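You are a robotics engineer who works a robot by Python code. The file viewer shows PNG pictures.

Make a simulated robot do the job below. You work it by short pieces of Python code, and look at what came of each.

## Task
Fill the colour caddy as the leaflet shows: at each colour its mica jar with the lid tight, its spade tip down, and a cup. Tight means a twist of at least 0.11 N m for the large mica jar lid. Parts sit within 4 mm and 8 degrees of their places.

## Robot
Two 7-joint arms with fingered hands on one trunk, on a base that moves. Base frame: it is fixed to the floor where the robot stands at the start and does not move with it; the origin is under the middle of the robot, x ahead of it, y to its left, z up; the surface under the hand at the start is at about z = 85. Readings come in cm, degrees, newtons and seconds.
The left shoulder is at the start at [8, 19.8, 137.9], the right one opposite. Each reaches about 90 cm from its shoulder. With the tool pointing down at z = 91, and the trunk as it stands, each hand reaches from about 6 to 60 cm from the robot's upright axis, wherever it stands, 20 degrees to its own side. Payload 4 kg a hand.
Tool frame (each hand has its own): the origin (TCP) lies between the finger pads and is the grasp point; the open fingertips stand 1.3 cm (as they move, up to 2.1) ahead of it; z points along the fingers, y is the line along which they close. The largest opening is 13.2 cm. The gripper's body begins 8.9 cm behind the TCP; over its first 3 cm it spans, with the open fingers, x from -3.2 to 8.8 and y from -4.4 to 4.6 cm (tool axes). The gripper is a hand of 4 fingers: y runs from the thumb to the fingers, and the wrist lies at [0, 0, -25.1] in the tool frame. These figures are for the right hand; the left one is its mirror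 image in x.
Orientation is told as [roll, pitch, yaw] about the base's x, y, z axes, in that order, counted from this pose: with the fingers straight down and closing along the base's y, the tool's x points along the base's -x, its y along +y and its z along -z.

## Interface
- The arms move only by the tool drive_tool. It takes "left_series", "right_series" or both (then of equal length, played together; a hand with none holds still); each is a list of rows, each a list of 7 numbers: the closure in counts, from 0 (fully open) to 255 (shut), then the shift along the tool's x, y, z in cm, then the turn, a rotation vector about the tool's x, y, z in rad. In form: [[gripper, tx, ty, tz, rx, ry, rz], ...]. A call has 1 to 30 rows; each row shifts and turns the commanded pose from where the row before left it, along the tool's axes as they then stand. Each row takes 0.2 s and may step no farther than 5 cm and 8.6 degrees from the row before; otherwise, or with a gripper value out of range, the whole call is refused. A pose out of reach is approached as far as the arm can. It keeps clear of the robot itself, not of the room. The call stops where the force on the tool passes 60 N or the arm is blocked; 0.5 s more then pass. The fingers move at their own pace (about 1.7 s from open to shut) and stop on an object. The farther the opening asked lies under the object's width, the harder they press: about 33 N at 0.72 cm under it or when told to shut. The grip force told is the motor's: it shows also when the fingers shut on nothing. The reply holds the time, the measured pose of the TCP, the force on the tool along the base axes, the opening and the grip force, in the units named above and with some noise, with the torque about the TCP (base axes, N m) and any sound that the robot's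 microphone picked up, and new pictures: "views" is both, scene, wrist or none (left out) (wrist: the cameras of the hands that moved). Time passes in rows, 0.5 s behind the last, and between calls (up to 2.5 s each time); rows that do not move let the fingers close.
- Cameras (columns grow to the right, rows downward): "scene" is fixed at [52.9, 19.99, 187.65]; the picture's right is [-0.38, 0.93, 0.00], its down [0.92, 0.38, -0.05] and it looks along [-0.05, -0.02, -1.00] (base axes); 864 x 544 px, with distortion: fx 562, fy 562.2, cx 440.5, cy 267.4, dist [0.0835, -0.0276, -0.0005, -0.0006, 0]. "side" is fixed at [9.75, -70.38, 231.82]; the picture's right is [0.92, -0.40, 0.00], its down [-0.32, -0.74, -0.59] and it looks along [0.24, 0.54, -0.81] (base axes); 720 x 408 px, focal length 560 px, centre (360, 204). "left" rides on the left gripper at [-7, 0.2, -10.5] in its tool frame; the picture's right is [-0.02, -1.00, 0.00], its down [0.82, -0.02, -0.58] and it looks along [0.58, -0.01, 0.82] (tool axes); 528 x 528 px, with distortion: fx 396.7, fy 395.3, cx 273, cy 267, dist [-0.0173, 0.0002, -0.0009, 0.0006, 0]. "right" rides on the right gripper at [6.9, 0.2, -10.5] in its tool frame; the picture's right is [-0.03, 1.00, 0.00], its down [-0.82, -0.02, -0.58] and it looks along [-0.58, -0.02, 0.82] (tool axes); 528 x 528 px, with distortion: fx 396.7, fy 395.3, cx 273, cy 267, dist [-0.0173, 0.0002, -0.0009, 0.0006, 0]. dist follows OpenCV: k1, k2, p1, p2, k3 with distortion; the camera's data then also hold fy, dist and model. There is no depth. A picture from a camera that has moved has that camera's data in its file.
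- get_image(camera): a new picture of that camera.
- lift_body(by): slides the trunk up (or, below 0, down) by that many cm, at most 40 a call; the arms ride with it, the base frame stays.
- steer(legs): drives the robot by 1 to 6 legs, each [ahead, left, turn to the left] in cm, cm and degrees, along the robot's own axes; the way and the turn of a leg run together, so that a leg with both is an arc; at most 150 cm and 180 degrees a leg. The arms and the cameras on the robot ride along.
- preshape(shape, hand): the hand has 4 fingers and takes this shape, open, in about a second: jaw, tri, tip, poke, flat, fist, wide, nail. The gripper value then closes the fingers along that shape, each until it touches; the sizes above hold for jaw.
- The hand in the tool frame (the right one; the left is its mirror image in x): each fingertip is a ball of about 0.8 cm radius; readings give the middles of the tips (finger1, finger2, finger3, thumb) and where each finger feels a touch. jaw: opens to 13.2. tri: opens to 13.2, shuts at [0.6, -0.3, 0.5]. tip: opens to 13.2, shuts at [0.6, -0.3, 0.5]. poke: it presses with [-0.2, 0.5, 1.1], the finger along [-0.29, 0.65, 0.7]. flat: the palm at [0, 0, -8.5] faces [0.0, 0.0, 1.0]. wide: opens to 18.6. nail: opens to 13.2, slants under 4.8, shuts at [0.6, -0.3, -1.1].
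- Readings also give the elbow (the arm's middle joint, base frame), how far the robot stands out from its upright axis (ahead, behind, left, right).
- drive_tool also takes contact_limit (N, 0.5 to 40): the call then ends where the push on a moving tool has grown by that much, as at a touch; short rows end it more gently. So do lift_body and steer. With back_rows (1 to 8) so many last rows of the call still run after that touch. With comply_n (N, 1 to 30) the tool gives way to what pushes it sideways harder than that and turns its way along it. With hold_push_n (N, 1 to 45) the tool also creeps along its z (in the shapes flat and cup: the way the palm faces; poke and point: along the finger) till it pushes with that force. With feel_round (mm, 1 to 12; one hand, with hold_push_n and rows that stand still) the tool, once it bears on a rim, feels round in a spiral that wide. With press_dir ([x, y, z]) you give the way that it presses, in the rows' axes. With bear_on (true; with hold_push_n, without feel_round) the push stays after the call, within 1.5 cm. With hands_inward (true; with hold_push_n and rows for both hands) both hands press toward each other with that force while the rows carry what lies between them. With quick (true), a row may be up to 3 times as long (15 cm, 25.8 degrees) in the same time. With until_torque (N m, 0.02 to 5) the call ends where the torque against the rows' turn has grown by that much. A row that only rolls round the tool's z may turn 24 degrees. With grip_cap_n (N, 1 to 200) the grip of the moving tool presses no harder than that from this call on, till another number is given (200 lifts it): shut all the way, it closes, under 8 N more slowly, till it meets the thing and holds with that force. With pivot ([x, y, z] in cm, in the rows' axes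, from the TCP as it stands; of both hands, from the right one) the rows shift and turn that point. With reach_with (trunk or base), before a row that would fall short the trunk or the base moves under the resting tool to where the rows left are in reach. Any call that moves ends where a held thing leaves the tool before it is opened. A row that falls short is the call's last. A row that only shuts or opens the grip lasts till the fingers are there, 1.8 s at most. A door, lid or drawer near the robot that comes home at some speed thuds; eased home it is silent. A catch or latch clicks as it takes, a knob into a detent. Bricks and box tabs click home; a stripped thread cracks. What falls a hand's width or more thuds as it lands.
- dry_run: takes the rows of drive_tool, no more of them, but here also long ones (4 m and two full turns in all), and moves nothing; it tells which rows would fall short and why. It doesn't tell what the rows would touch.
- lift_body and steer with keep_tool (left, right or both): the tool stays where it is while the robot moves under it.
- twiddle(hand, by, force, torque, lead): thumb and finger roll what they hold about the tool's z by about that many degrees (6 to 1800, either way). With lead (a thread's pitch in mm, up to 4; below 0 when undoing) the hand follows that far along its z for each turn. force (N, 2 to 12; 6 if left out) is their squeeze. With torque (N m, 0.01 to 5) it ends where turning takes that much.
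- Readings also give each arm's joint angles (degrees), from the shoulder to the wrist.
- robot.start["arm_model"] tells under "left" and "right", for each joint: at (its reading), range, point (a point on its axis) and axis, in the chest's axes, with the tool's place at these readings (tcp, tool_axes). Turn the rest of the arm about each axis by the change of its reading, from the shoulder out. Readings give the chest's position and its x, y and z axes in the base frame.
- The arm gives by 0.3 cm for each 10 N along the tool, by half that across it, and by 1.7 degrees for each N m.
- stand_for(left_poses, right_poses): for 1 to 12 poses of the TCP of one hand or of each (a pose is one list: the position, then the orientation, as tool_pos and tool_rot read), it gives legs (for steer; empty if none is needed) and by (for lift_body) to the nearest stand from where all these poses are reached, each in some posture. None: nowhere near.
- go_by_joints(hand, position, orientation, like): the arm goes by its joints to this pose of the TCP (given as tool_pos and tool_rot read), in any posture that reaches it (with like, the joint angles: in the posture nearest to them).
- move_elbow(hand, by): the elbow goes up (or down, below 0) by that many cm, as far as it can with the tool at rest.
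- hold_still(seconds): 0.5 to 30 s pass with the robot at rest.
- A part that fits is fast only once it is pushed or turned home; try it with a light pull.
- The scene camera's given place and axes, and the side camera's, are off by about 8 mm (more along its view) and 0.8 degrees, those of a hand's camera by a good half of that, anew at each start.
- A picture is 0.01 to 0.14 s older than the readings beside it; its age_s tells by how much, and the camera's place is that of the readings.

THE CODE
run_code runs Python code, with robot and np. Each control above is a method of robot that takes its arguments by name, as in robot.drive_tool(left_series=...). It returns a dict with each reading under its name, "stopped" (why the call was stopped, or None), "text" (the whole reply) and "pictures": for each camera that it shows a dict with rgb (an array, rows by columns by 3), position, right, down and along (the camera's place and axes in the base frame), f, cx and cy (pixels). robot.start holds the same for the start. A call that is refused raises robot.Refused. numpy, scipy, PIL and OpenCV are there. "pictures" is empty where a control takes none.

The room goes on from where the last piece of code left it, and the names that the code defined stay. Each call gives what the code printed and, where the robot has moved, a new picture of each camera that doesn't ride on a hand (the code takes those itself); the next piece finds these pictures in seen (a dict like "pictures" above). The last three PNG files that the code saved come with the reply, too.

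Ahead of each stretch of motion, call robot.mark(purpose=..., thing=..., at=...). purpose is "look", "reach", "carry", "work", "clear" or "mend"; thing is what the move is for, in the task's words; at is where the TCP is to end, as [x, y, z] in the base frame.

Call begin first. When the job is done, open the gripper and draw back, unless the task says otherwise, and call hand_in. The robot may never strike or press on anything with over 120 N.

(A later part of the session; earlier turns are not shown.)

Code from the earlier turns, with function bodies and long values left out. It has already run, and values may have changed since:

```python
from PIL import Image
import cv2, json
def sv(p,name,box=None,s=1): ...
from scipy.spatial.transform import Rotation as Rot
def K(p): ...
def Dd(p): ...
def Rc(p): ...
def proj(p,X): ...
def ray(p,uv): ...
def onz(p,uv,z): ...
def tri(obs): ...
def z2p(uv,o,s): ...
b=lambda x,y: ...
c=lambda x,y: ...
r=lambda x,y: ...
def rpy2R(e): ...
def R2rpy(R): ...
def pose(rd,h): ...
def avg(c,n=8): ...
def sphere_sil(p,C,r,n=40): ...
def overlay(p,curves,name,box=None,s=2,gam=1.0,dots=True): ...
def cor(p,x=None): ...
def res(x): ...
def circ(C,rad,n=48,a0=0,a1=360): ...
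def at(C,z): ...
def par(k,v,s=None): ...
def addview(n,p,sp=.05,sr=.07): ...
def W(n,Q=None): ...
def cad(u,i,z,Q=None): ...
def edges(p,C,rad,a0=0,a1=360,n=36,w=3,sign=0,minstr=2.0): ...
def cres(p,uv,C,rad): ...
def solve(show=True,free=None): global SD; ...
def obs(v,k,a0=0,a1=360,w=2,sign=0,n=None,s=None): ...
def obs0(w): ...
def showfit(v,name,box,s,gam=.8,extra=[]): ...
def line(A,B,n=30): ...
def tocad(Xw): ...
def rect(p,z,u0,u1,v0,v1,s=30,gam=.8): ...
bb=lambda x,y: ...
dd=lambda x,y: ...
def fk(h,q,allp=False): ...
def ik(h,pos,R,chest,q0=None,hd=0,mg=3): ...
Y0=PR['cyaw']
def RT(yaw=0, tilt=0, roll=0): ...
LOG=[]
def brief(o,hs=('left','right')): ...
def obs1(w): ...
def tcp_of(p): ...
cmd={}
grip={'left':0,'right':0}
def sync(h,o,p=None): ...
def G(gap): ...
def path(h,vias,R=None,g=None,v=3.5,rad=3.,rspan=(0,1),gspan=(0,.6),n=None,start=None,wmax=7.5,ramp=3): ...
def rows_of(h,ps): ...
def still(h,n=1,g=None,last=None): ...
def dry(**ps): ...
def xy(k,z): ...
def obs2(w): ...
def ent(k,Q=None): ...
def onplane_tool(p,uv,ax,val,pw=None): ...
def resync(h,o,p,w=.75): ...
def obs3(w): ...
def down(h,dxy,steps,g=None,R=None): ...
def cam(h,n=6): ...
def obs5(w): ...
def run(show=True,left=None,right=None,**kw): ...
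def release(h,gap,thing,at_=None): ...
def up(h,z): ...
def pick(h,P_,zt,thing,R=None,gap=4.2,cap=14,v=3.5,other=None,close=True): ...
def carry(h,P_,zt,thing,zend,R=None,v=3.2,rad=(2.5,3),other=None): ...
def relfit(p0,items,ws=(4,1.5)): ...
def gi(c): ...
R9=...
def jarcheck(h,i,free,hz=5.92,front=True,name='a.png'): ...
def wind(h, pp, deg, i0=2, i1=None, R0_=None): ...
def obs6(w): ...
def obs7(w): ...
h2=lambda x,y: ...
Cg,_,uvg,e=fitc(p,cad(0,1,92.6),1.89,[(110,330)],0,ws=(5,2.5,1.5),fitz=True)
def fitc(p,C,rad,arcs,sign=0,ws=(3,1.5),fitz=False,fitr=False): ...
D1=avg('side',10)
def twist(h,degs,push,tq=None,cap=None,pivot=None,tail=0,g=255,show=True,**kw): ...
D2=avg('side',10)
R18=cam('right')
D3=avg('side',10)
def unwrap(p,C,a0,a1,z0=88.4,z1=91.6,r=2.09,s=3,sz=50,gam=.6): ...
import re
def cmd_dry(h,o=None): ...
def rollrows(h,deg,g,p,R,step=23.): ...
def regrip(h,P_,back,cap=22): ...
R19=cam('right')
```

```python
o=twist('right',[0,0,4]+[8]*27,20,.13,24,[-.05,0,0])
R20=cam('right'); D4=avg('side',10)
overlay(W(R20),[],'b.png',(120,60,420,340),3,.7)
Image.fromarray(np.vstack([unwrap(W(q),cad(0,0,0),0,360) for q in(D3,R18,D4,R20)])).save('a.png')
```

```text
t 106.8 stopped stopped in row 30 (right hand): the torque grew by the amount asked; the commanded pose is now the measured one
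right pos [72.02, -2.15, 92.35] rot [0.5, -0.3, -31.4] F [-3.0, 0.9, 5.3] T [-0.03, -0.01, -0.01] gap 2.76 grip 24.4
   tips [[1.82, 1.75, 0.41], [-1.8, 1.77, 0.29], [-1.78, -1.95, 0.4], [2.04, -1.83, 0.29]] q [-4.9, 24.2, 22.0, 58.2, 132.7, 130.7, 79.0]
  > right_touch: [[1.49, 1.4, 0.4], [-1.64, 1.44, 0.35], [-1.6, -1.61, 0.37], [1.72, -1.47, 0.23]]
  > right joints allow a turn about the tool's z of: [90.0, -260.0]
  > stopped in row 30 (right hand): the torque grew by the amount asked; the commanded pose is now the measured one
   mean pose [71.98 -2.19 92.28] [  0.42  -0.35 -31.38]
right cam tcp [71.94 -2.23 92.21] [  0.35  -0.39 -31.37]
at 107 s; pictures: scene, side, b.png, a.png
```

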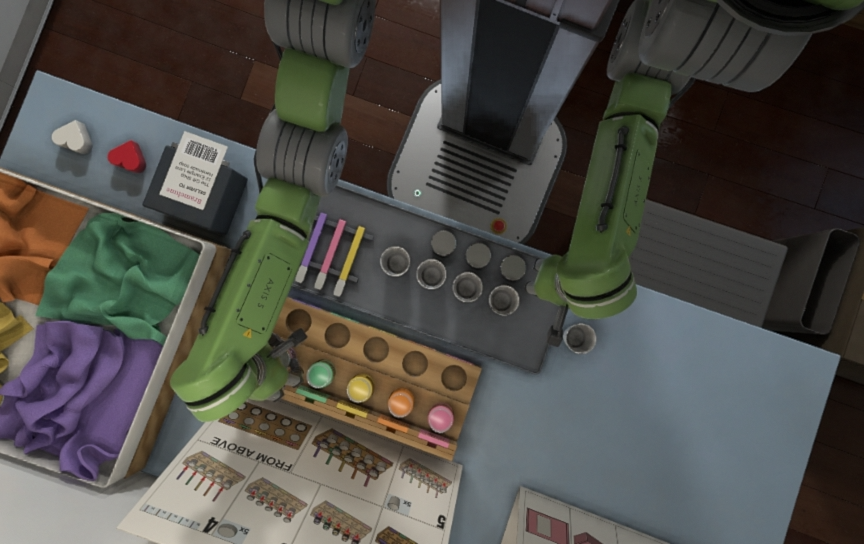

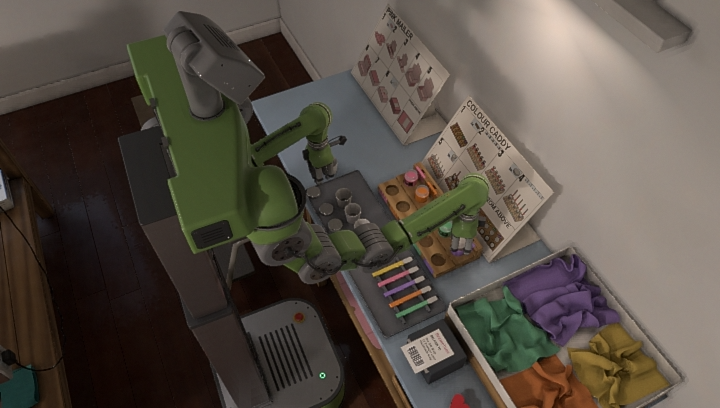

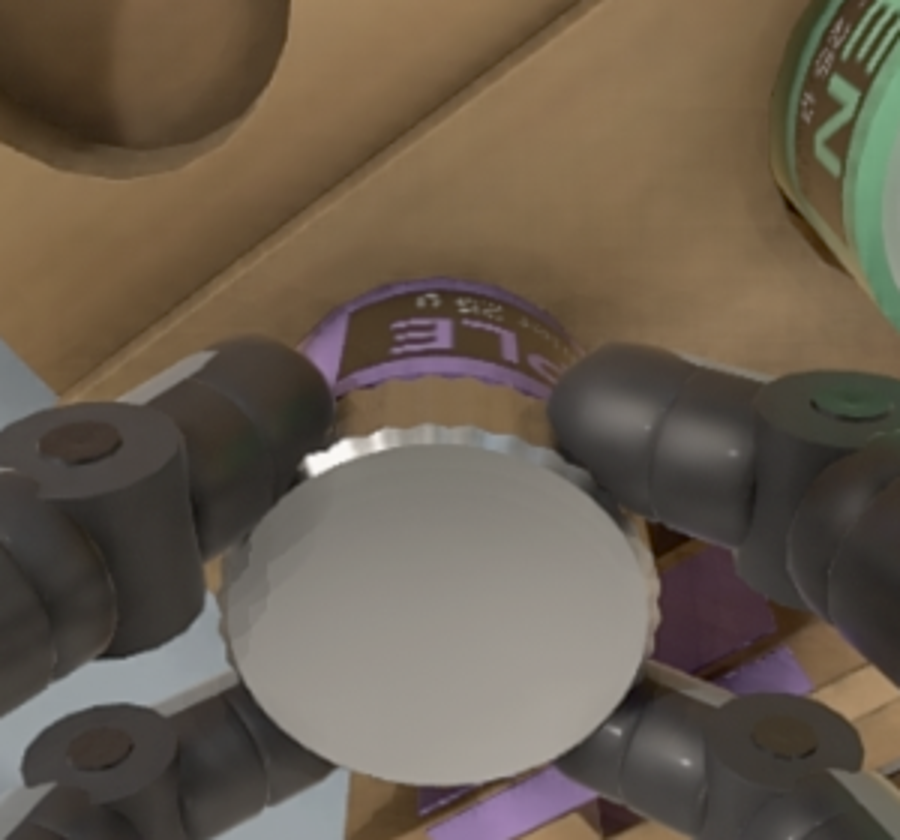

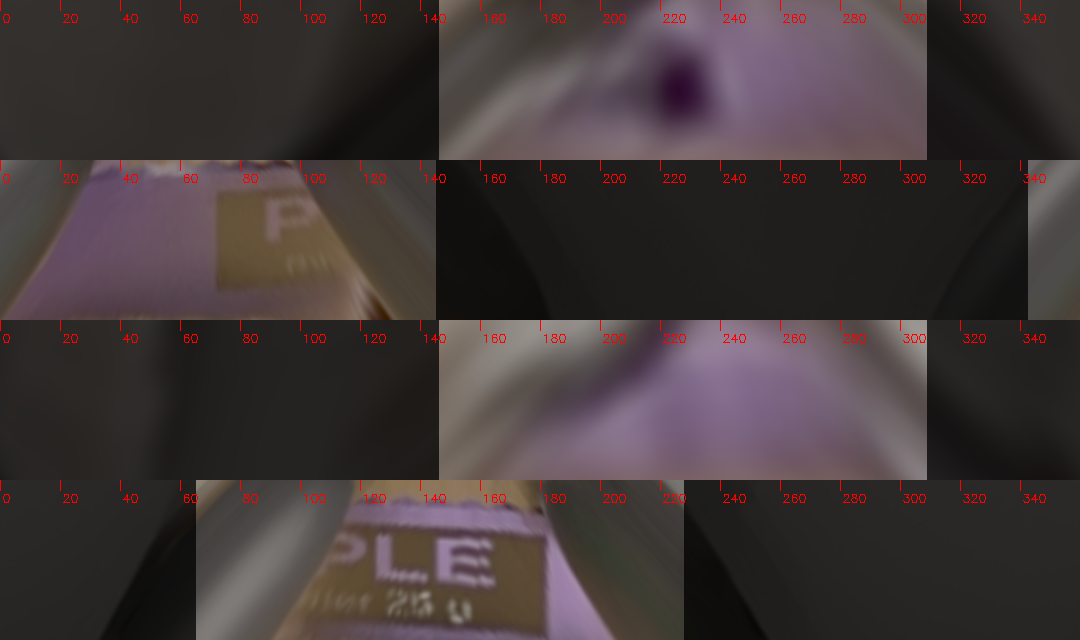

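```python
def lidfit(p0,items,dz=.1,rr=2.235):
    p,E=relfit(p0,items,ws=(4,2,1.5)); t=tcp_of(p0)[0]+p['position']-W(p0)['position']
    A=np.degrees(np.arctan2(*(p['position']-t)[[1,0]]))
    Cl,_,uvl,e=fitc(p,t-[0,0,dz],rr,[(A-22,A+22),(A+70,A+115),(A-115,A-70),(A+155,A+205)],0,ws=(5,2.5,1.5),fitz=True)
    print('tcp',t,'lid edge',Cl,round(e,2),'rel',(Cl-t)@tcp_of(p0)[1]); return p,E,Cl,uvl
gn=(Cg,1.89)
ims=[]
for q,it in((R18,[('b0',20,120,1),(gn,200,280,0),('f0',70,110,1)]),(R20,[('f0',-60,90,1),('b0',110,190,1),('b1',200,260,1)])):
    p,E,Cl,uvl=lidfit(q,it); ims.append(overlay(p,E+[circ(Cl,2.235),uvl]+[circ(*(ent(k[0]) if isinstance(k[0],str) else k[0])) for k in it]+[line(cad(u,-.5,91.38),cad(u,2,91.38),90) for u in(3.2,4.17,4.83)],None,(0,0,528,400),1.5,.7))
Image.fromarray(np.hstack(ims)).save('a.png')
S2=avg('scene',8); 
for k in('f2','f3','f4'): print(k,fitc(W(S2),ent(k)[0],2.22,[(0,360)],1,ws=(1.5,1.2))[0]-ent(k)[0])
```

```text
view shift [ 0.02 -0.02 -0.   -0.02  0.    0.09] med 0.12 n 24
tcp [72.13 -2.27 92.73] lid edge [72.1  -2.41 92.68] 0.25 rel [-0.14  0.03  0.06]
view shift [ 0.17  0.03 -0.04  0.01  0.04 -0.42] med 0.39 n 30
tcp [72.03 -2.09 92.25] lid edge [72.35 -2.25 92.11] 0.54 rel [-0.36  0.02  0.15]
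f2 [-0.02 -0.01  0.  ]
f3 [-0.02 -0.    0.  ]
f4 [-0. -0.  0.]
at 107 s; pictures: a.png
```

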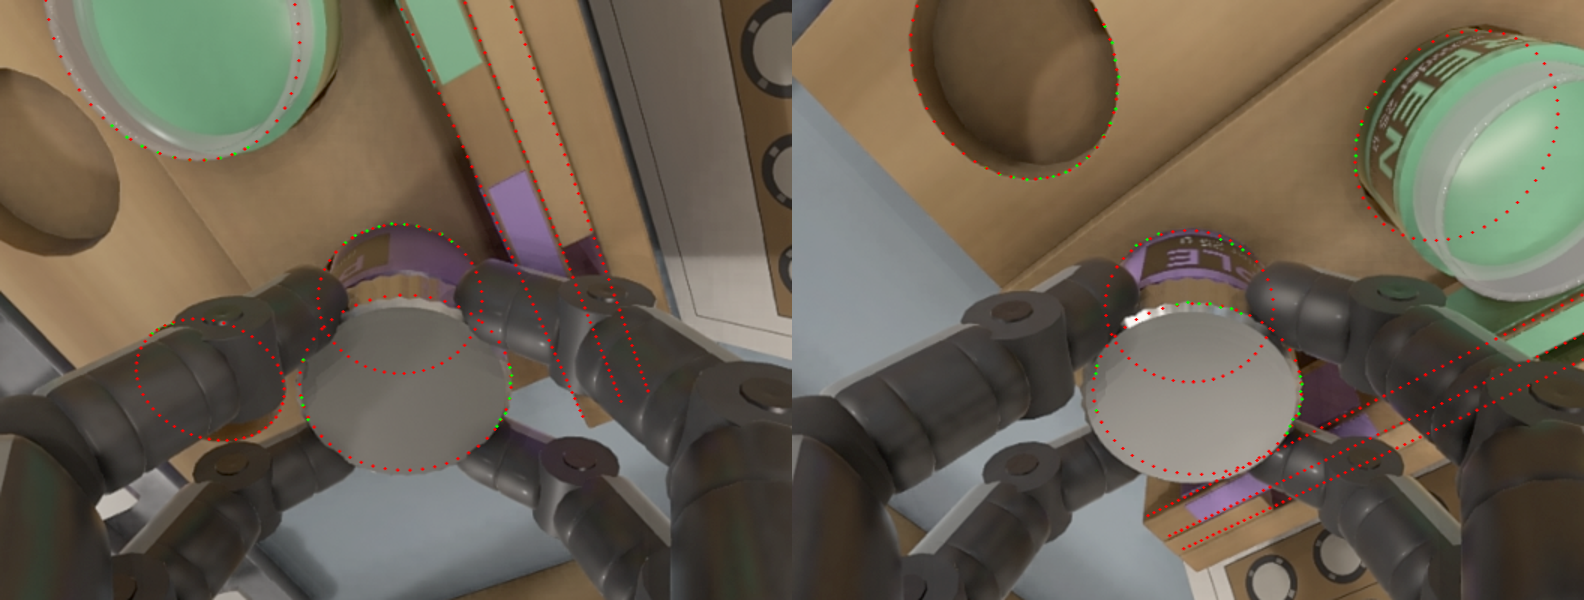

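```python
p,E=relfit(R20,[('f0',-60,90,1)],ws=(4,2,1.5)); t=tcp_of(R20)[0]+p['position']-W(R20)['position']; print(t)
A=np.degrees(np.arctan2(*(p['position']-t)[[1,0]]))
Cl,_,uvl,e=fitc(p,t-[0,0,-.02]+[.08,-.05,0],2.235,[(A-22,A+22),(A+70,A+115),(A-115,A-70),(A+155,A+205)],0,ws=(3,1.5),fitz=True); print(Cl,e)
overlay(p,E+[circ(Cl,2.235),uvl,circ(*ent('b0')),circ(*ent('b1')),circ(Cg,1.89)]+[line(cad(u,-.5,91.38),cad(u,2,91.38),90) for u in(3.2,4.17,4.83)]+[line(cad(-3.25,-.5,88.63),cad(-3.25,2,88.63),90)],'a.png',(100,0,528,400),3,.7)
Image.fromarray(np.vstack([unwrap(p,cad(0,0,0),60,300),unwrap(p,cad(0,1,0),60,300)])).save('b.png')
```

```text
view shift [ 0.11  0.02  0.03 -0.01  0.02  0.01] med 0.19 n 18
[72.03 -2.16 92.19]
[72.09 -2.18 92.23] 0.17898854892309385
at 107 s; pictures: a.png, b.png
```

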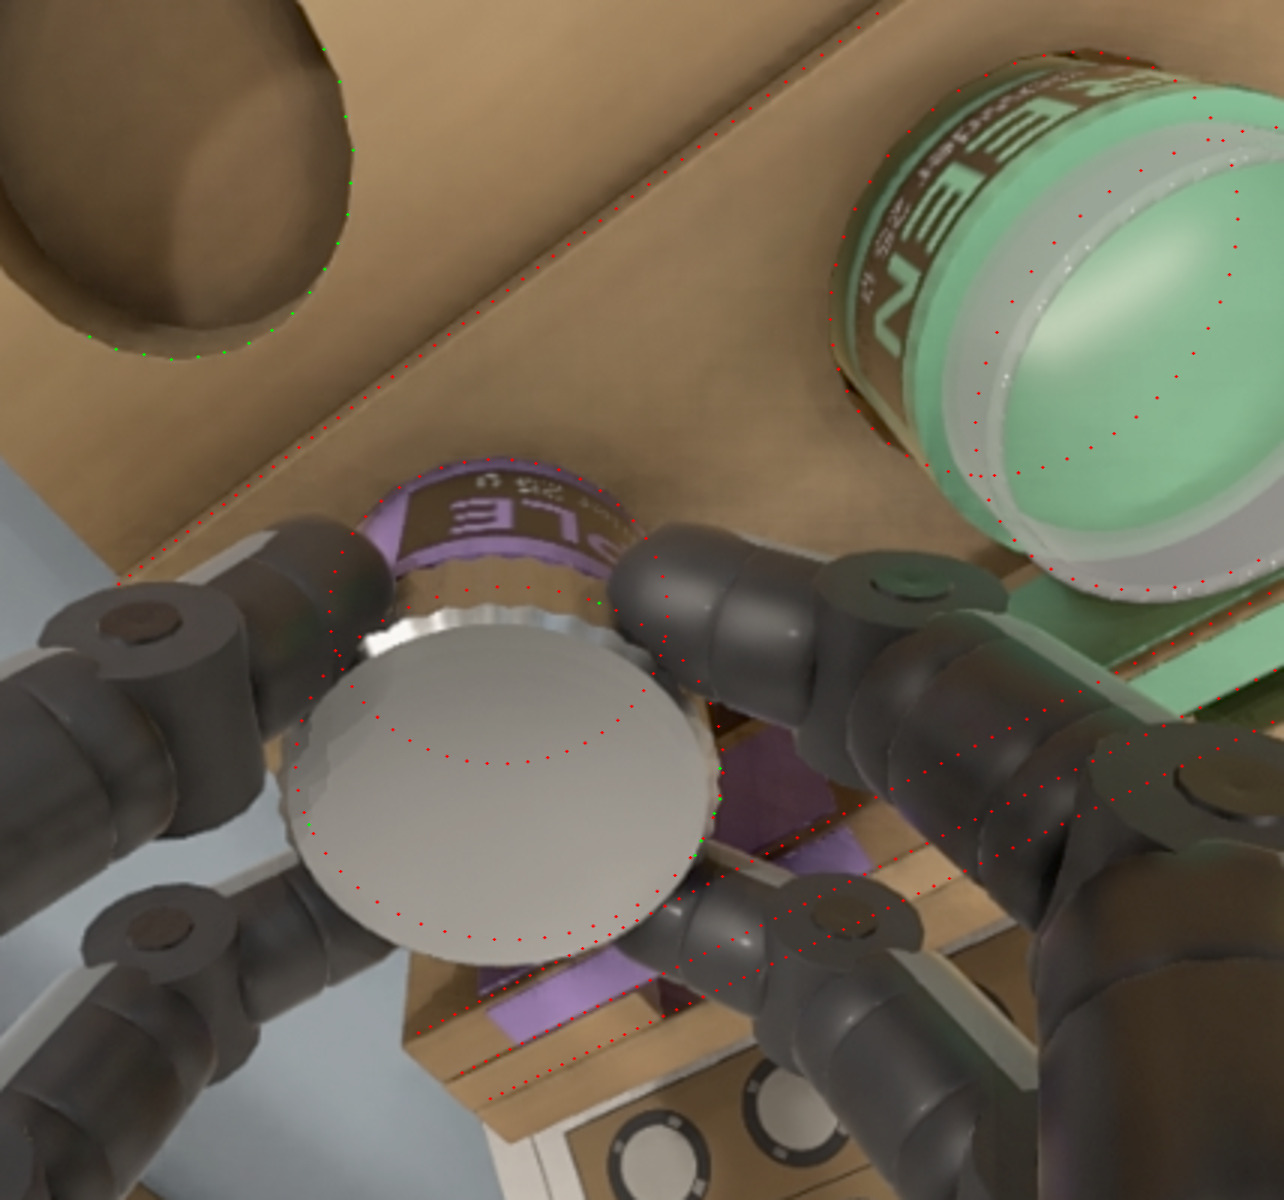

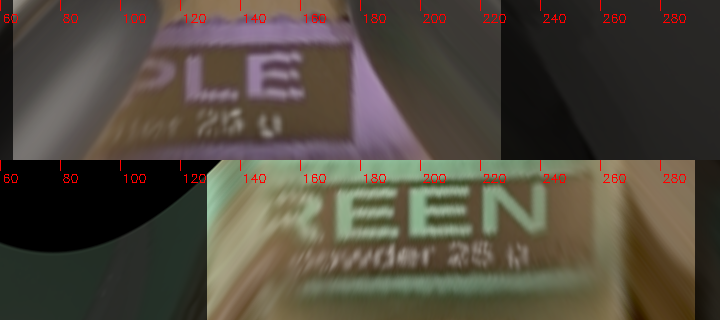

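```python
def yaw_of(R): return R2rpy(R)[2]
def regrip(h,P_,back,cap=22):
    p0,R=cmd[h]; P_=np.array(P_,float); g=G(3.9); R1_=RT(yaw_of(R))
    pp=[(255,np.r_[p0[:2],max(p0[2],P_[2]-.2)],R),(g,np.r_[p0[:2],max(p0[2],P_[2]-.2)],R),(g,P_+[0,0,.6],R1_)]
    pp+=rollrows(h,-back,g,P_+[0,0,.6],R1_); R=pp[-1][2]
    pp+=[(g,P_,R),(g,P_,R),(255,P_,R)]
    return run(**{h:pp},grip_cap_n=cap)
c=cmd_dry('right'); print(c); cmd['right']=(c,cmd['right'][1])
o=regrip('right',[72.0,-2.33,92.58],Y0+17+31.38,cap=33)
R21=cam('right')
o=twist('right',[0,0,0]+[2]*17,32,.17,33)
R22=cam('right')
overlay(W(R22),[],'b.png',(120,60,420,340),3,.7)
Image.fromarray(np.vstack([unwrap(W(q),cad(0,0,0),60,300) for q in(R20,R21,R22)])).save('a.png')
```

```text
[72.22 -2.23 92.  ]
right rows 10 err [-0.07 -0.12  0.12] [ 0.09  0.03 -0.49]
t 110.1 stopped None
right pos [71.93, -2.45, 92.7] rot [0.1, 0.0, 19.1] F [0.4, -0.2, -0.1] T [0.01, 0.03, 0.03] gap 2.71 grip 25.9
   tips [[1.77, 1.88, 0.38], [-1.75, 1.98, 0.38], [-1.84, -2.1, 0.46], [1.87, -2.14, 0.51]] q [-4.8, 21.6, 28.8, 53.2, 132.8, 130.4, 28.5]
  > left_mean force: [0.02, 0.09, 0.08]
  > right_mean force: [-0.05, -0.06, 0.21]
  > right_touch: [[1.41, 1.52, 0.5], [-1.42, 1.67, 0.36], [-1.41, -1.62, 0.57], [1.38, -1.66, 0.51]]
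  > right joints allow a turn about the tool's z of: [150.0, -210.0]
right cam tcp [71.94 -2.38 92.58] [ 0.02  0.02 19.21]
t 112.2 stopped stopped in row 7 (right hand): the torque grew by the amount asked; the commanded pose is now the measured one
right pos [72.17, -2.25, 92.28] rot [0.4, -0.2, 13.9] F [-8.7, -0.6, 9.0] T [0.02, 0.18, -0.03] gap 2.76 grip 32.8
   tips [[1.75, 1.73, 0.3], [-1.77, 1.68, 0.31], [-1.75, -1.9, 0.34], [2.01, -1.74, 0.35]] q [-4.7, 23.3, 26.7, 53.0, 134.0, 128.9, 34.6]
  > right_touch: [[1.55, 1.37, 0.41], [-1.56, 1.37, 0.3], [-1.45, -1.67, 0.33], [1.62, -1.44, 0.35]]
  > right joints allow a turn about the tool's z of: [140.0, -220.0]
  > stopped in row 7 (right hand): the torque grew by the amount asked; the commanded pose is now the measured one
   mean pose [72.21 -2.21 92.3 ] [ 0.32 -0.26 13.95]
right cam tcp [72.25 -2.17 92.33] [ 0.24 -0.31 13.99]
at 112 s; pictures: scene, side, b.png, a.png
```

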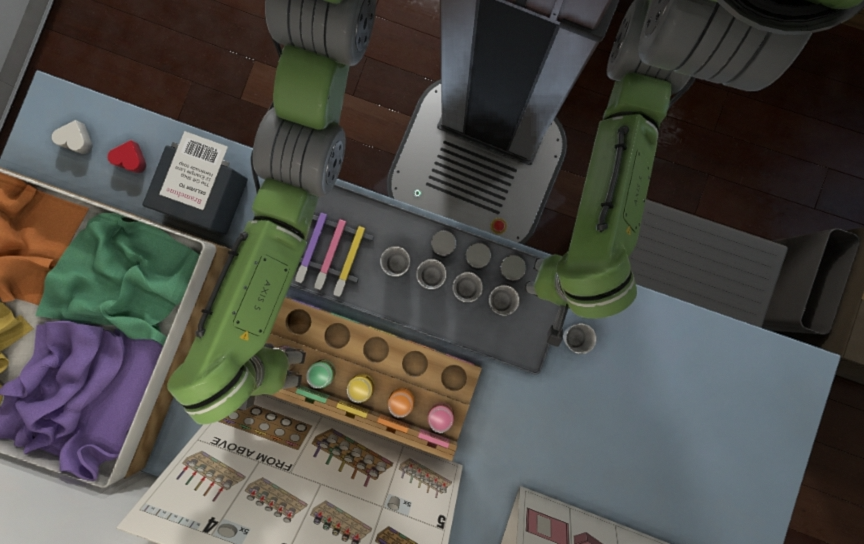

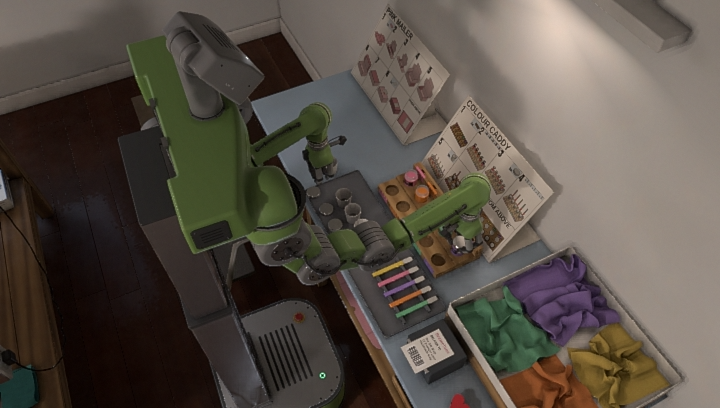

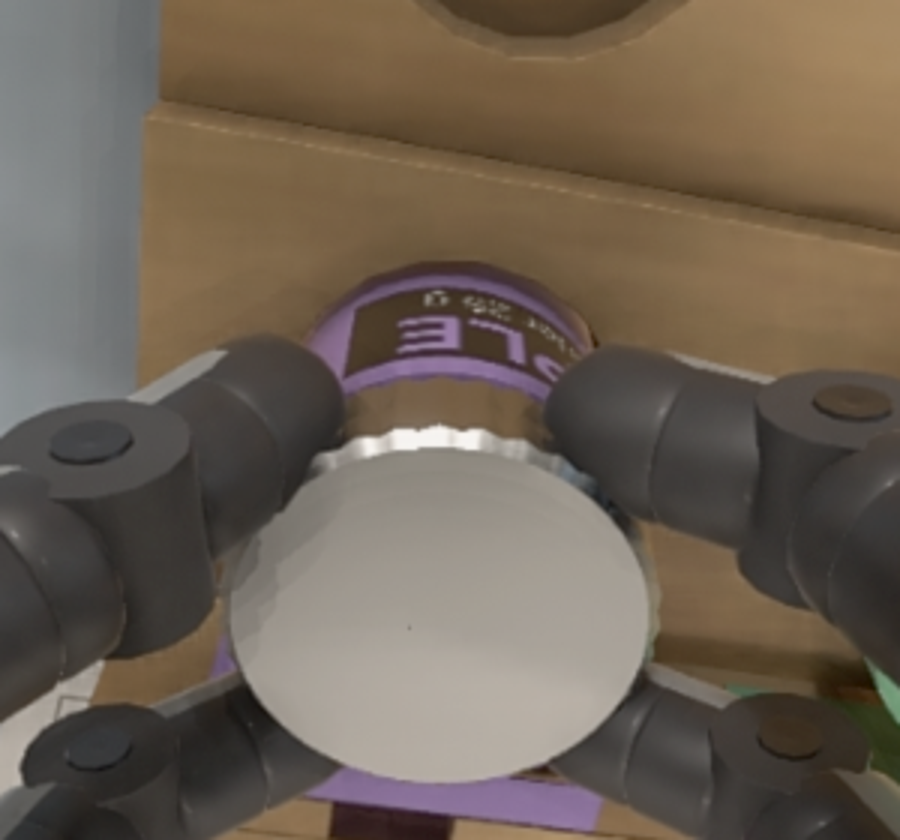

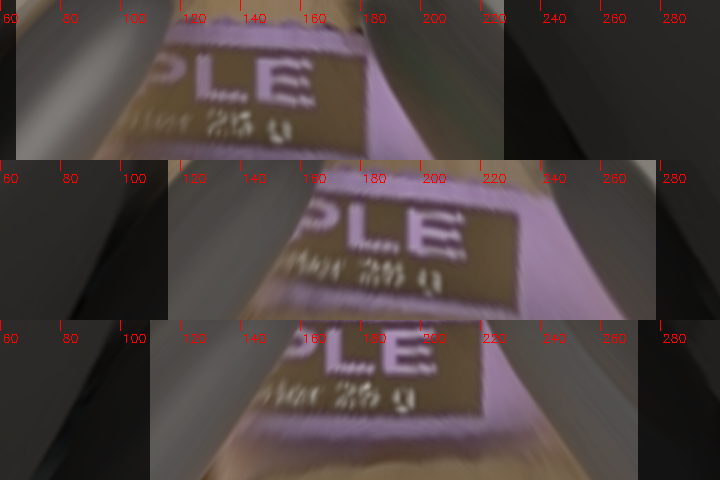

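```python
ims=[overlay(q,[],None,(200,140,340,225),7,.7) for q in(R19,R20,R21,R22)]
Image.fromarray(np.vstack([np.hstack(ims[:2]),np.hstack(ims[2:])])).save('a.png')
print(LOG[-1]['text'])
```

```text
t: 112.2
left_tool_pos: [43.5, 35.16, 95.22]
left_tool_rot: [0.1, -0.1, 2.5]
left_contact_force: [0.0, -0.1, -0.5]
left_ft_torque: [-0.02, -0.01, -0.05]
left_finger_gap: 0.28
left_finger_force: 0.1
left_shape: jaw
left_fingertips: [[-1.76, 0.9, 0.47], [1.76, 0.92, 0.5], [1.83, -0.91, 0.54], [-1.83, -0.91, 0.52]]
left_joint angles: [5.7, -67.6, 85.6, 86.3, 47.7, -131.3, 134.5]
left_elbow: [13.0, 31.82, 116.27]
right_tool_pos: [72.17, -2.25, 92.28]
right_tool_rot: [0.4, -0.2, 13.9]
right_contact_force: [-8.7, -0.6, 9.0]
right_ft_torque: [0.02, 0.18, -0.03]
right_finger_gap: 2.76
right_finger_force: 32.8
right_shape: jaw
right_fingertips: [[1.75, 1.73, 0.3], [-1.77, 1.68, 0.31], [-1.75, -1.9, 0.34], [2.01, -1.74, 0.35]]
right_touch: [[1.55, 1.37, 0.41], [-1.56, 1.37, 0.3], [-1.45, -1.67, 0.33], [1.62, -1.44, 0.35]]
right_joint angles: [-4.7, 23.3, 26.7, 53.0, 134.0, 128.9, 34.6]
right_elbow: [41.83, -4.87, 114.28]
right joints allow a turn about the tool's z of: [140.0, -220.0]
trunk travel left (down, up): [-78.6, 5.4]
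robot x, y, heading: [12.03, 12.74, 0.2]
stands out: [66.2, 27.5, 28.2, 27.5]
chest position: [12.13, 13.05, 137.67]
chest axes: [[1.0, 0.0012, 0.0], [-0.0012, 1.0, -0.0001], [0.0, 0.0001, 1.0]]
stopped in row 7 (right hand): the torque grew by the amount asked; the commanded pose is now the measured one
at 112 s; pictures: a.png
```

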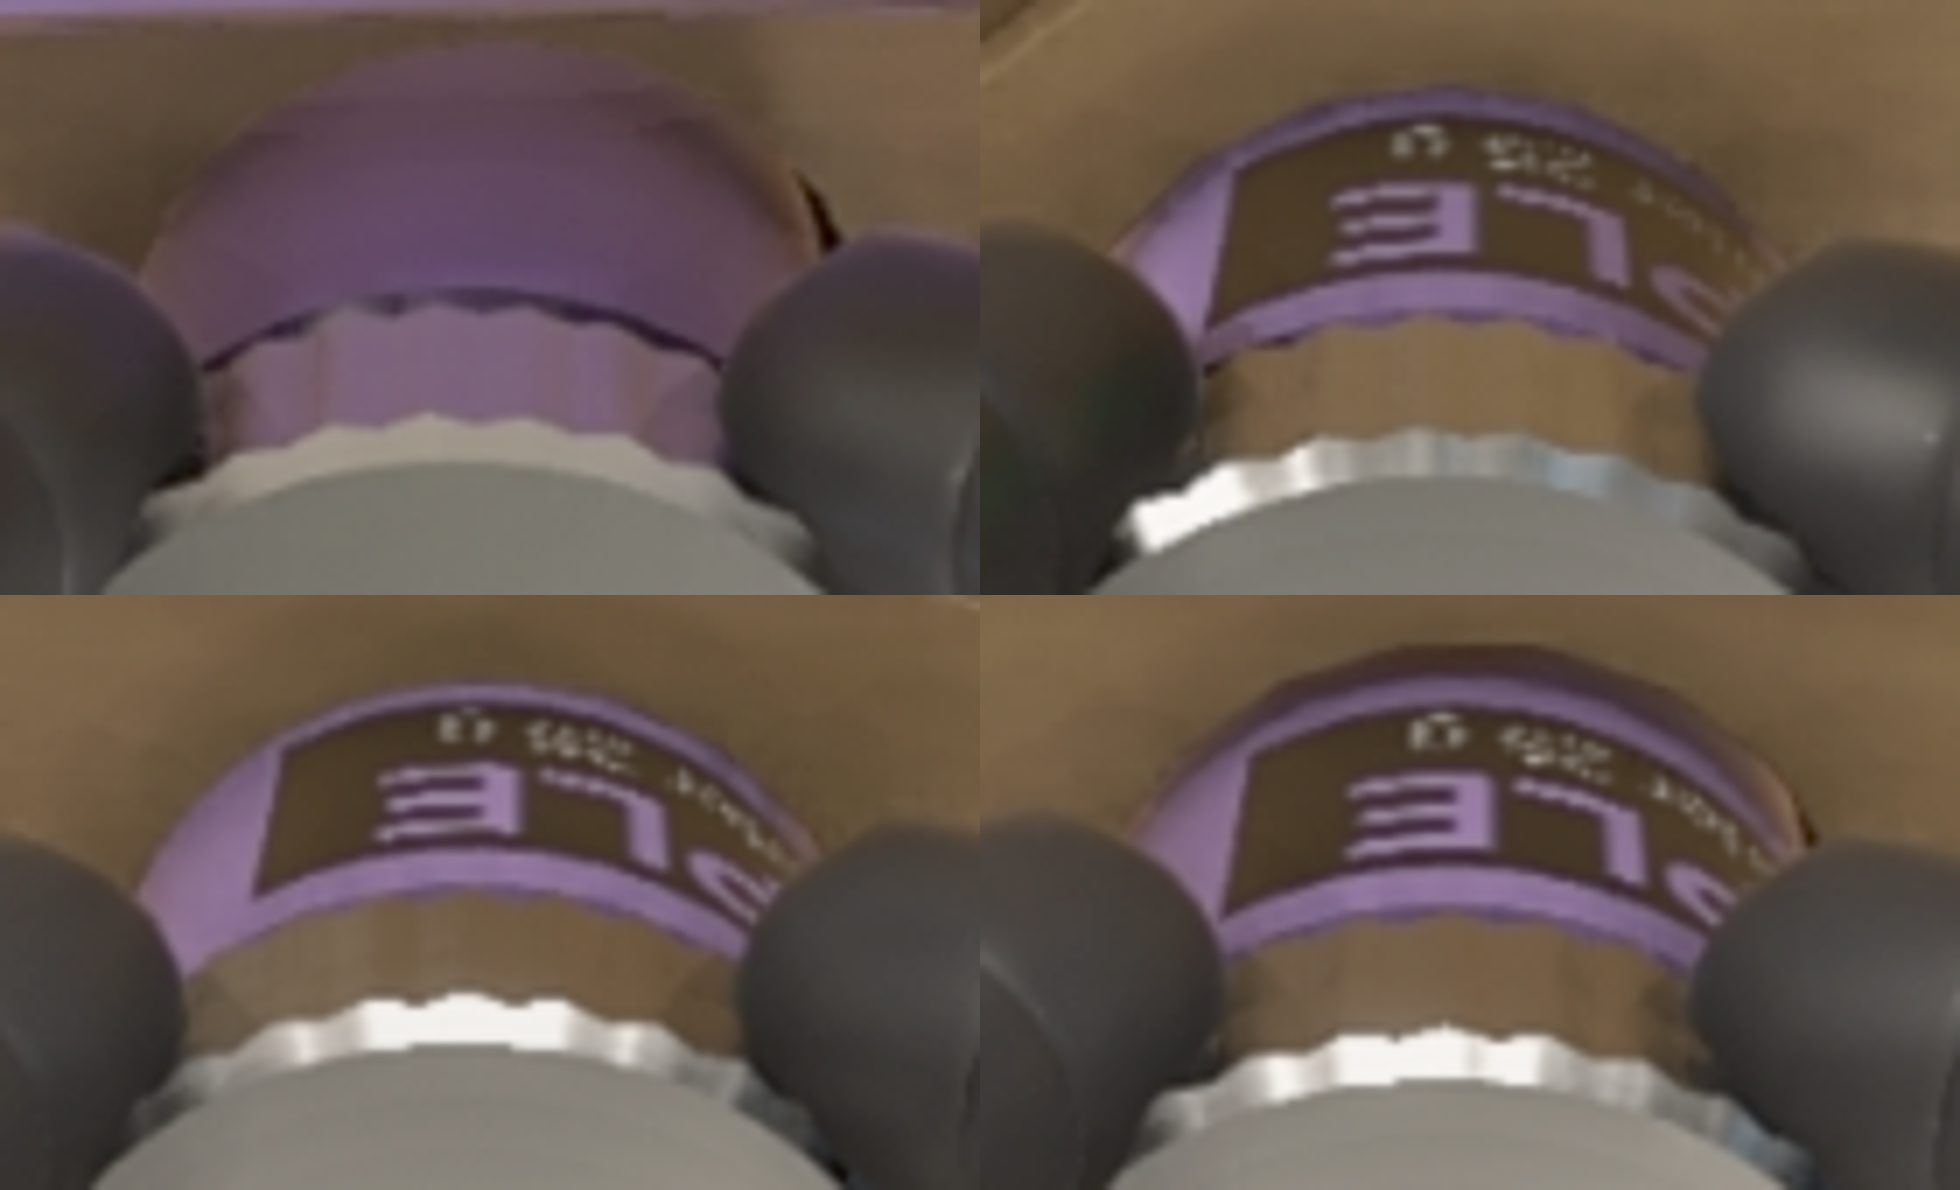

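```python
def twist(h,degs,push,tq=None,cap=None,pivot=None,tail=0,g=255,show=True,shift=None,**kw):
    rows=[[g,0,0,0,0,0,float(np.radians(a))] for a in degs]+[[g,0,0,0,0,0,0]]*tail
    if shift is not None: rows[0][1:4]=[float(x) for x in cmd[h][1].T@np.array(shift)]
    if push: kw['hold_push_n']=push
    if tq: kw['until_torque']=tq
    if cap: kw['grip_cap_n']=cap
    if pivot is not None: kw['pivot']=[float(x) for x in pivot]
    Rc_=cmd[h][1]@Rot.from_euler('z',sum(degs),degrees=True).as_matrix()
    o=robot.drive_tool(**{h+'_series':rows},views='none',**kw); LOG.append(o); grip[h]=g
    t,R=pose(o,h); t2,R2=tcp_of(gi(h)); Rm=Rot.from_matrix([R,R2]).mean().as_matrix()
    cmd[h]=(t,Rm if o['stopped'] else Rc_); cmd[h]=(cmd_dry(h,o),cmd[h][1])
    if show: brief(o,[h]); print('   mean pose',(t+t2)/2,R2rpy(Rm),'cmd',cmd[h][0])
    return o
c=cmd_dry('right'); print(c)
o=twist('right',[0,0,0,0,0,0,2,3,3,3],34,None,33,tail=2,shift=[72.0-c[0],-2.3-c[1],0])
R23=cam('right')
ims=[overlay(q,[],None,(200,140,340,225),7,.7) for q in(R22,R23)]
Image.fromarray(np.hstack(ims)).save('a.png')
```

```text
[72.47 -2.28 91.93]
t 114.8 stopped None
right pos [72.16, -2.23, 92.11] rot [0.1, -1.2, 3.3] F [-5.2, -0.2, 34.1] T [0.02, 0.22, 0.23] gap 2.79 grip 32.9
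   tips [[1.75, 1.73, 0.3], [-1.77, 1.68, 0.31], [-1.75, -1.9, 0.34], [2.01, -1.74, 0.35]] q [-4.7, 23.6, 24.6, 54.6, 134.8, 127.4, 46.3]
  > left_mean force: [-0.23, 0.11, 0.1]
  > right_mean force: [-5.03, -0.27, 33.31]
  > right_touch: [[1.5, 1.38, 0.48], [-1.54, 1.4, 0.23], [-1.61, -1.58, 0.26], [1.69, -1.33, 0.25]]
  > right joints allow a turn about the tool's z of: [120.0, -230.0]
   mean pose [72.19 -2.21 92.1 ] [ 0.13 -1.21  3.24] cmd [72.01 -2.29 90.18]
right cam tcp [72.23 -2.18 92.09] [ 0.15 -1.22  3.19]
at 115 s; pictures: scene, side, a.png
```

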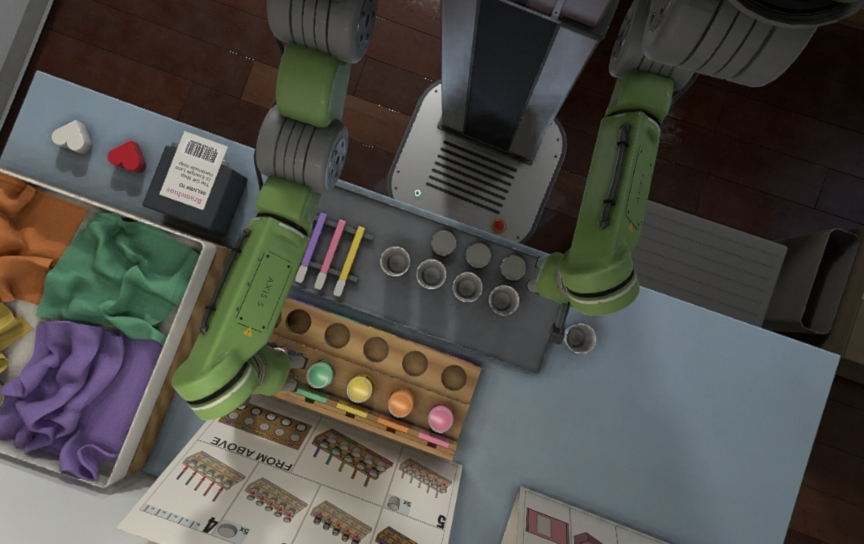

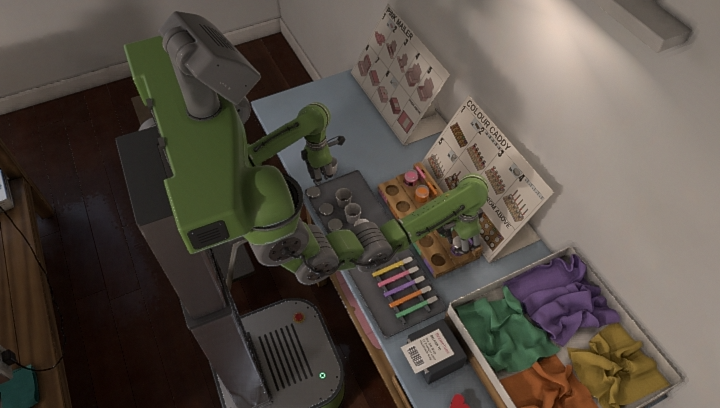

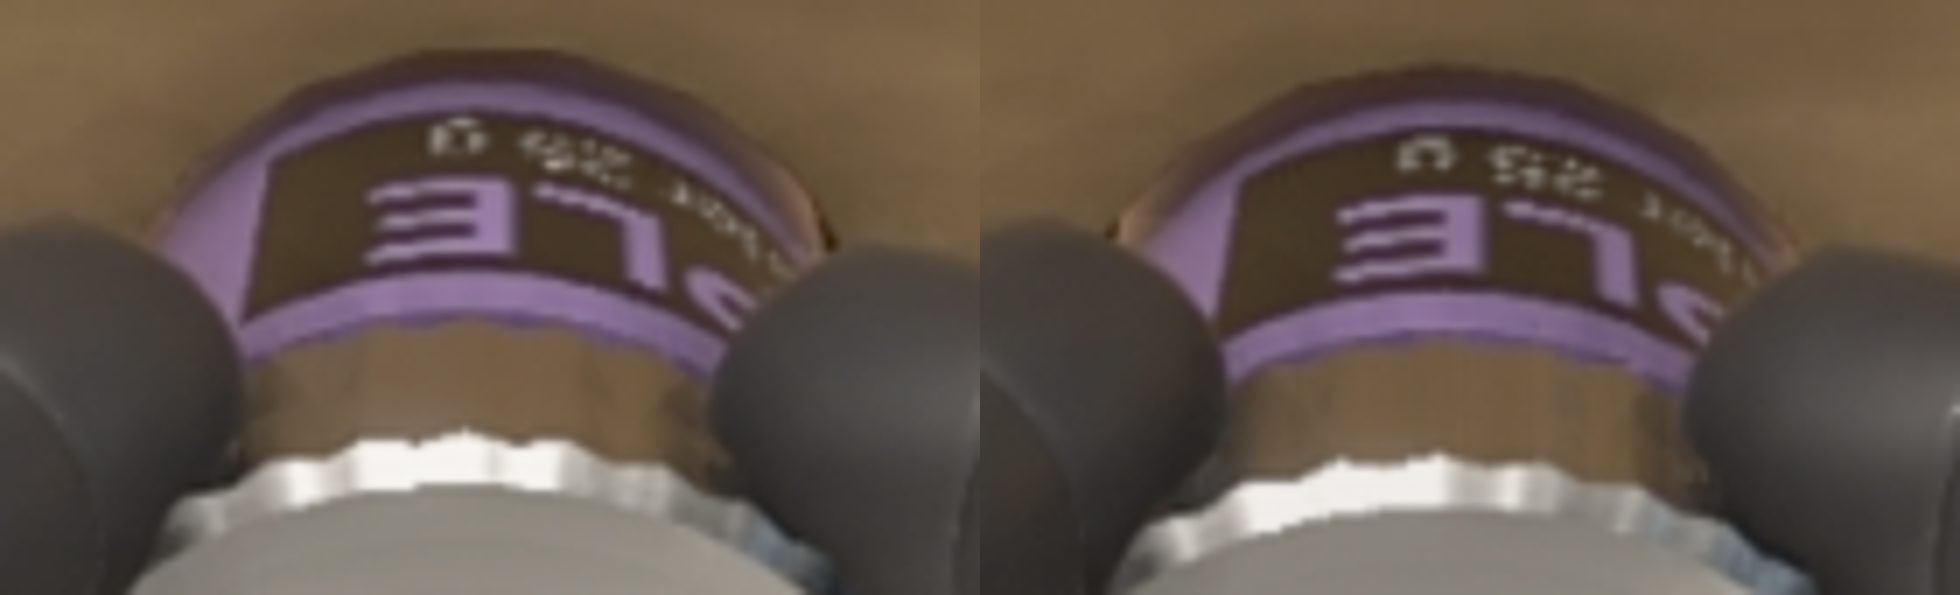

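```python
h='right'; R=RT(yaw_of(cmd[h][1])); P_=np.array([72.0,-2.3,0])
pp=[(255,at(P_,91.3),R),(255,at(P_,92.3),R),(G(4.5),at(P_,92.3),R),(G(4.5),at(P_,93.3),R),(G(4.5),at(P_,94.3),R),(G(0.3),at(P_,94.3),R),(G(0.3),at(P_,94.05),R)]
o=run(right=pp)
R24=cam('right')
o=twist('right',[0]*8+[3,5,5,5,5,5,3],30,None,33,tail=2,g=G(0.3))
R25=cam('right')
ims=[overlay(q,[],None,(170,110,380,320),4,.7) for q in(R24,R25)]
Image.fromarray(np.hstack(ims)).save('b.png')
Image.fromarray(np.vstack([unwrap(W(q),cad(0,0,0),60,300) for q in(R23,R24,R25)])).save('a.png')
```

```text
right rows 7 err [-0.01  0.03  0.08] [-0.08 -0.4  -0.15]
t 119.3 stopped None
right pos [71.99, -2.27, 94.13] rot [-0.1, -0.4, 2.8] F [-1.1, 0.6, 1.0] T [0.0, 0.03, -0.02] gap 0.51 grip 0.0
   tips [[1.76, 0.35, 0.28], [-1.8, 0.54, 0.33], [-1.75, -0.55, 0.22], [1.9, -0.69, 0.34]] q [-4.9, 21.8, 29.0, 55.4, 130.2, 134.1, 42.4]
  > right joints allow a turn about the tool's z of: [130.0, -230.0]
right cam tcp [71.92 -2.24 94.19] [ 0.03 -0.47  2.8 ]
t 123.2 stopped None
right pos [72.2, -2.26, 94.27] rot [0.2, -0.7, -27.9] F [-1.7, -2.4, 31.1] T [0.0, 0.48, 0.11] gap 0.33 grip 0.1
   tips [[1.8, 1.2, 0.59], [-1.8, 0.9, 0.45], [-1.8, -1.18, 0.49], [1.83, -1.1, 0.65]] q [-4.8, 24.9, 24.0, 57.5, 130.0, 134.2, 72.9]
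  > left_mean force: [0.06, -0.21, -0.18]
  > right_mean force: [-1.64, -3.32, 30.66]
  > right_touch: [[1.67, 1.11, 1.58], -, [-1.57, -1.03, 1.5], [1.56, -1.32, 1.5]]
  > right joints allow a turn about the tool's z of: [100.0, -260.0]
   mean pose [72.22 -2.32 94.28] [  0.2   -0.73 -27.92] cmd [72.   -2.29 92.5 ]
right cam tcp [72.24 -2.38 94.28] [  0.2   -0.76 -27.95]
at 123 s; pictures: scene, side, b.png, a.png
```

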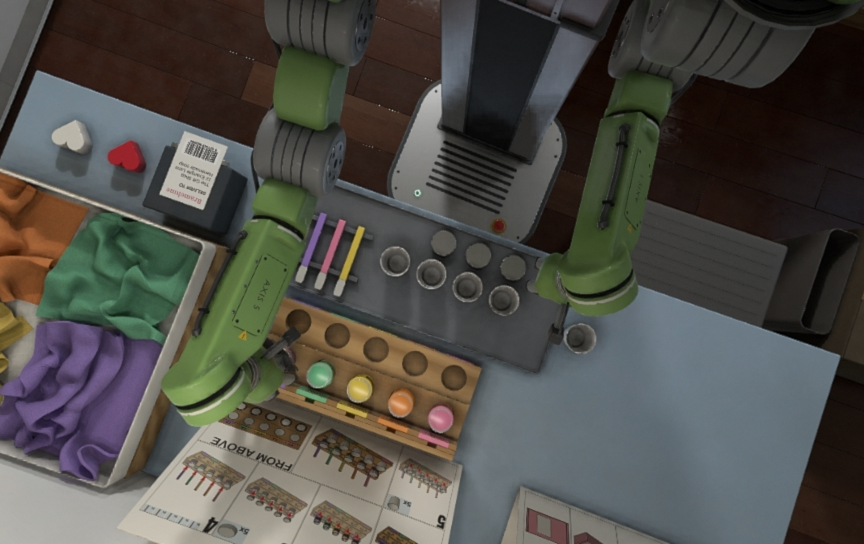

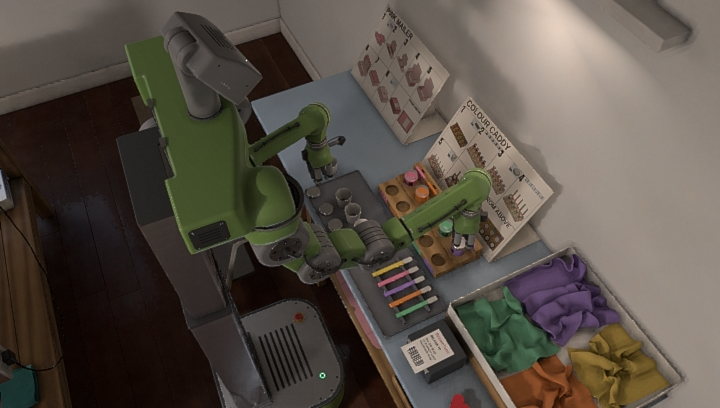

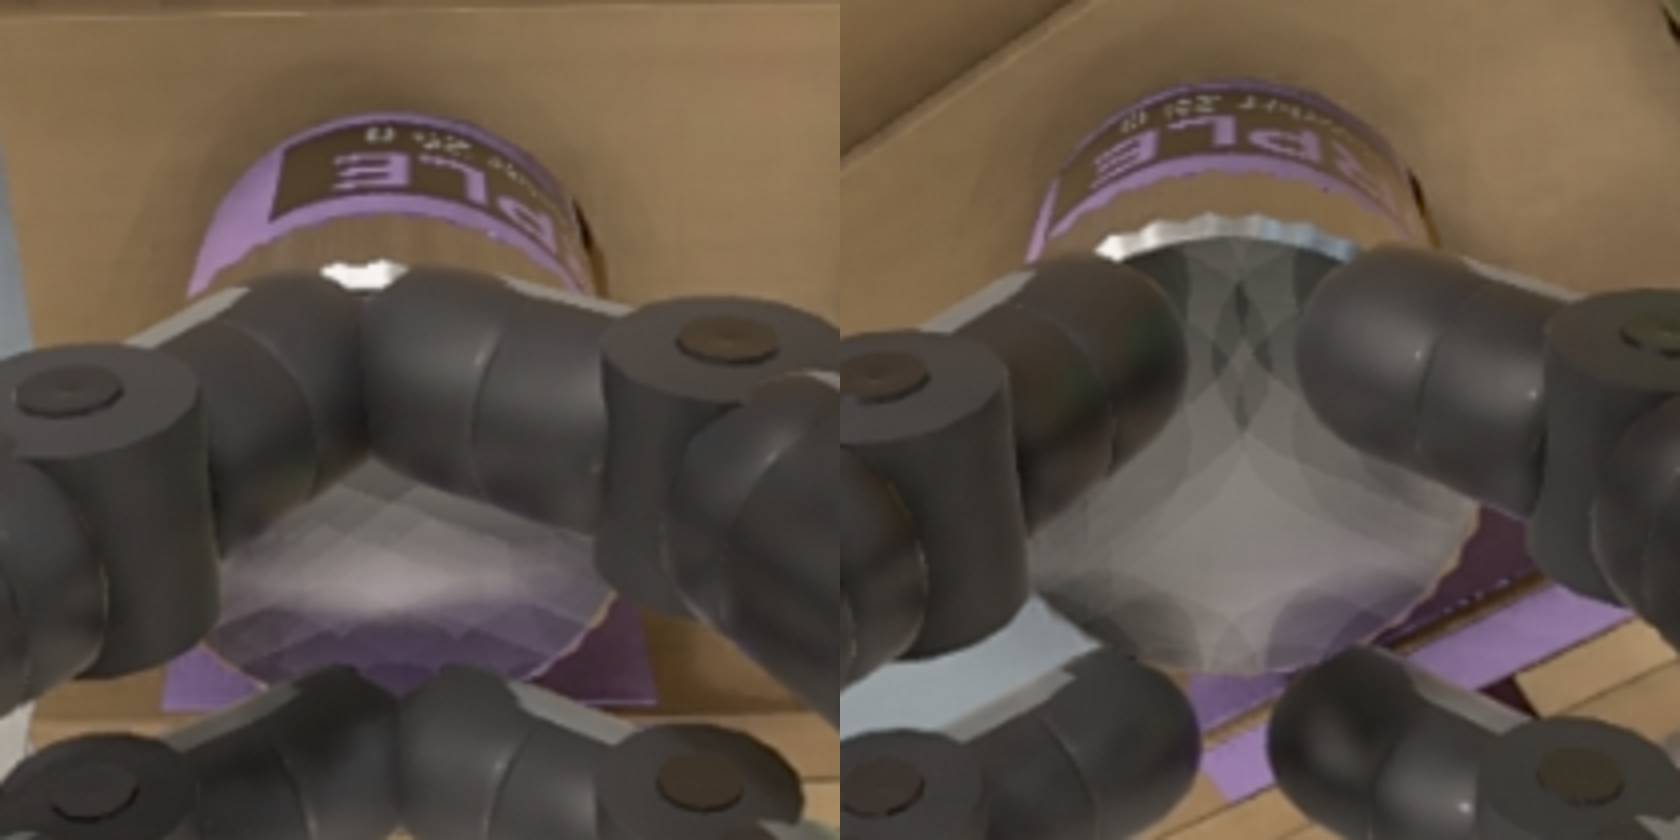

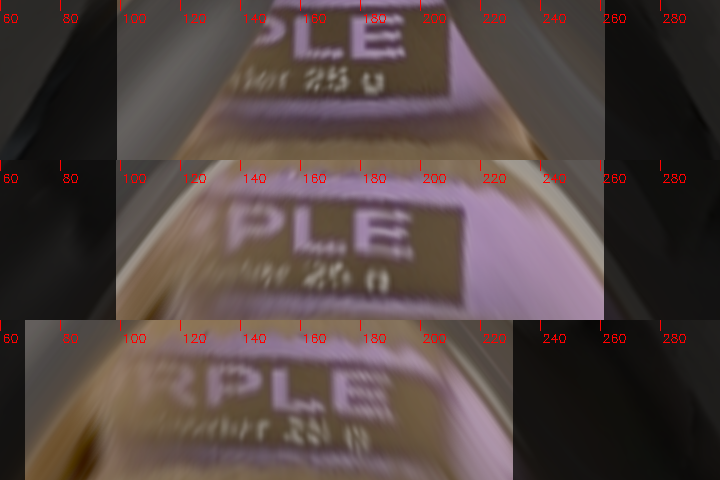

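```python
o=twist('right',[2,2],30,None,33,tail=2,g=G(0.3))
R26=cam('right')
ims=[overlay(q,[],None,(205,120,335,190),7,.7) for q in(R25,R26)]
Image.fromarray(np.vstack(ims)).save('b.png')
```

```text
t 124.5 stopped None
right pos [72.28, -2.37, 94.05] rot [-0.1, -0.9, -31.9] F [-1.9, -4.1, 31.5] T [0.0, 0.48, 0.08] gap 0.32 grip 0.1
   tips [[1.83, 1.03, 0.46], [-1.81, 0.96, 0.51], [-1.76, -0.88, 0.48], [1.92, -0.98, 0.55]] q [-5.0, 25.1, 23.5, 57.7, 129.5, 134.2, 76.9]
  > left_mean force: [-0.17, -0.04, 0.32]
  > right_mean force: [-1.35, -4.4, 30.11]
  > right_touch: [[1.82, 0.79, 1.37], [-1.48, 0.82, 1.41], [-1.62, -0.7, 1.35], [1.62, -1.05, 1.5]]
  > right joints allow a turn about the tool's z of: [90.0, -260.0]
   mean pose [72.28 -2.34 94.15] [ -0.11  -0.88 -31.94] cmd [72.05 -2.3  92.4 ]
right cam tcp [72.28 -2.3  94.25] [ -0.12  -0.87 -31.98]
at 125 s; pictures: scene, side, b.png
```

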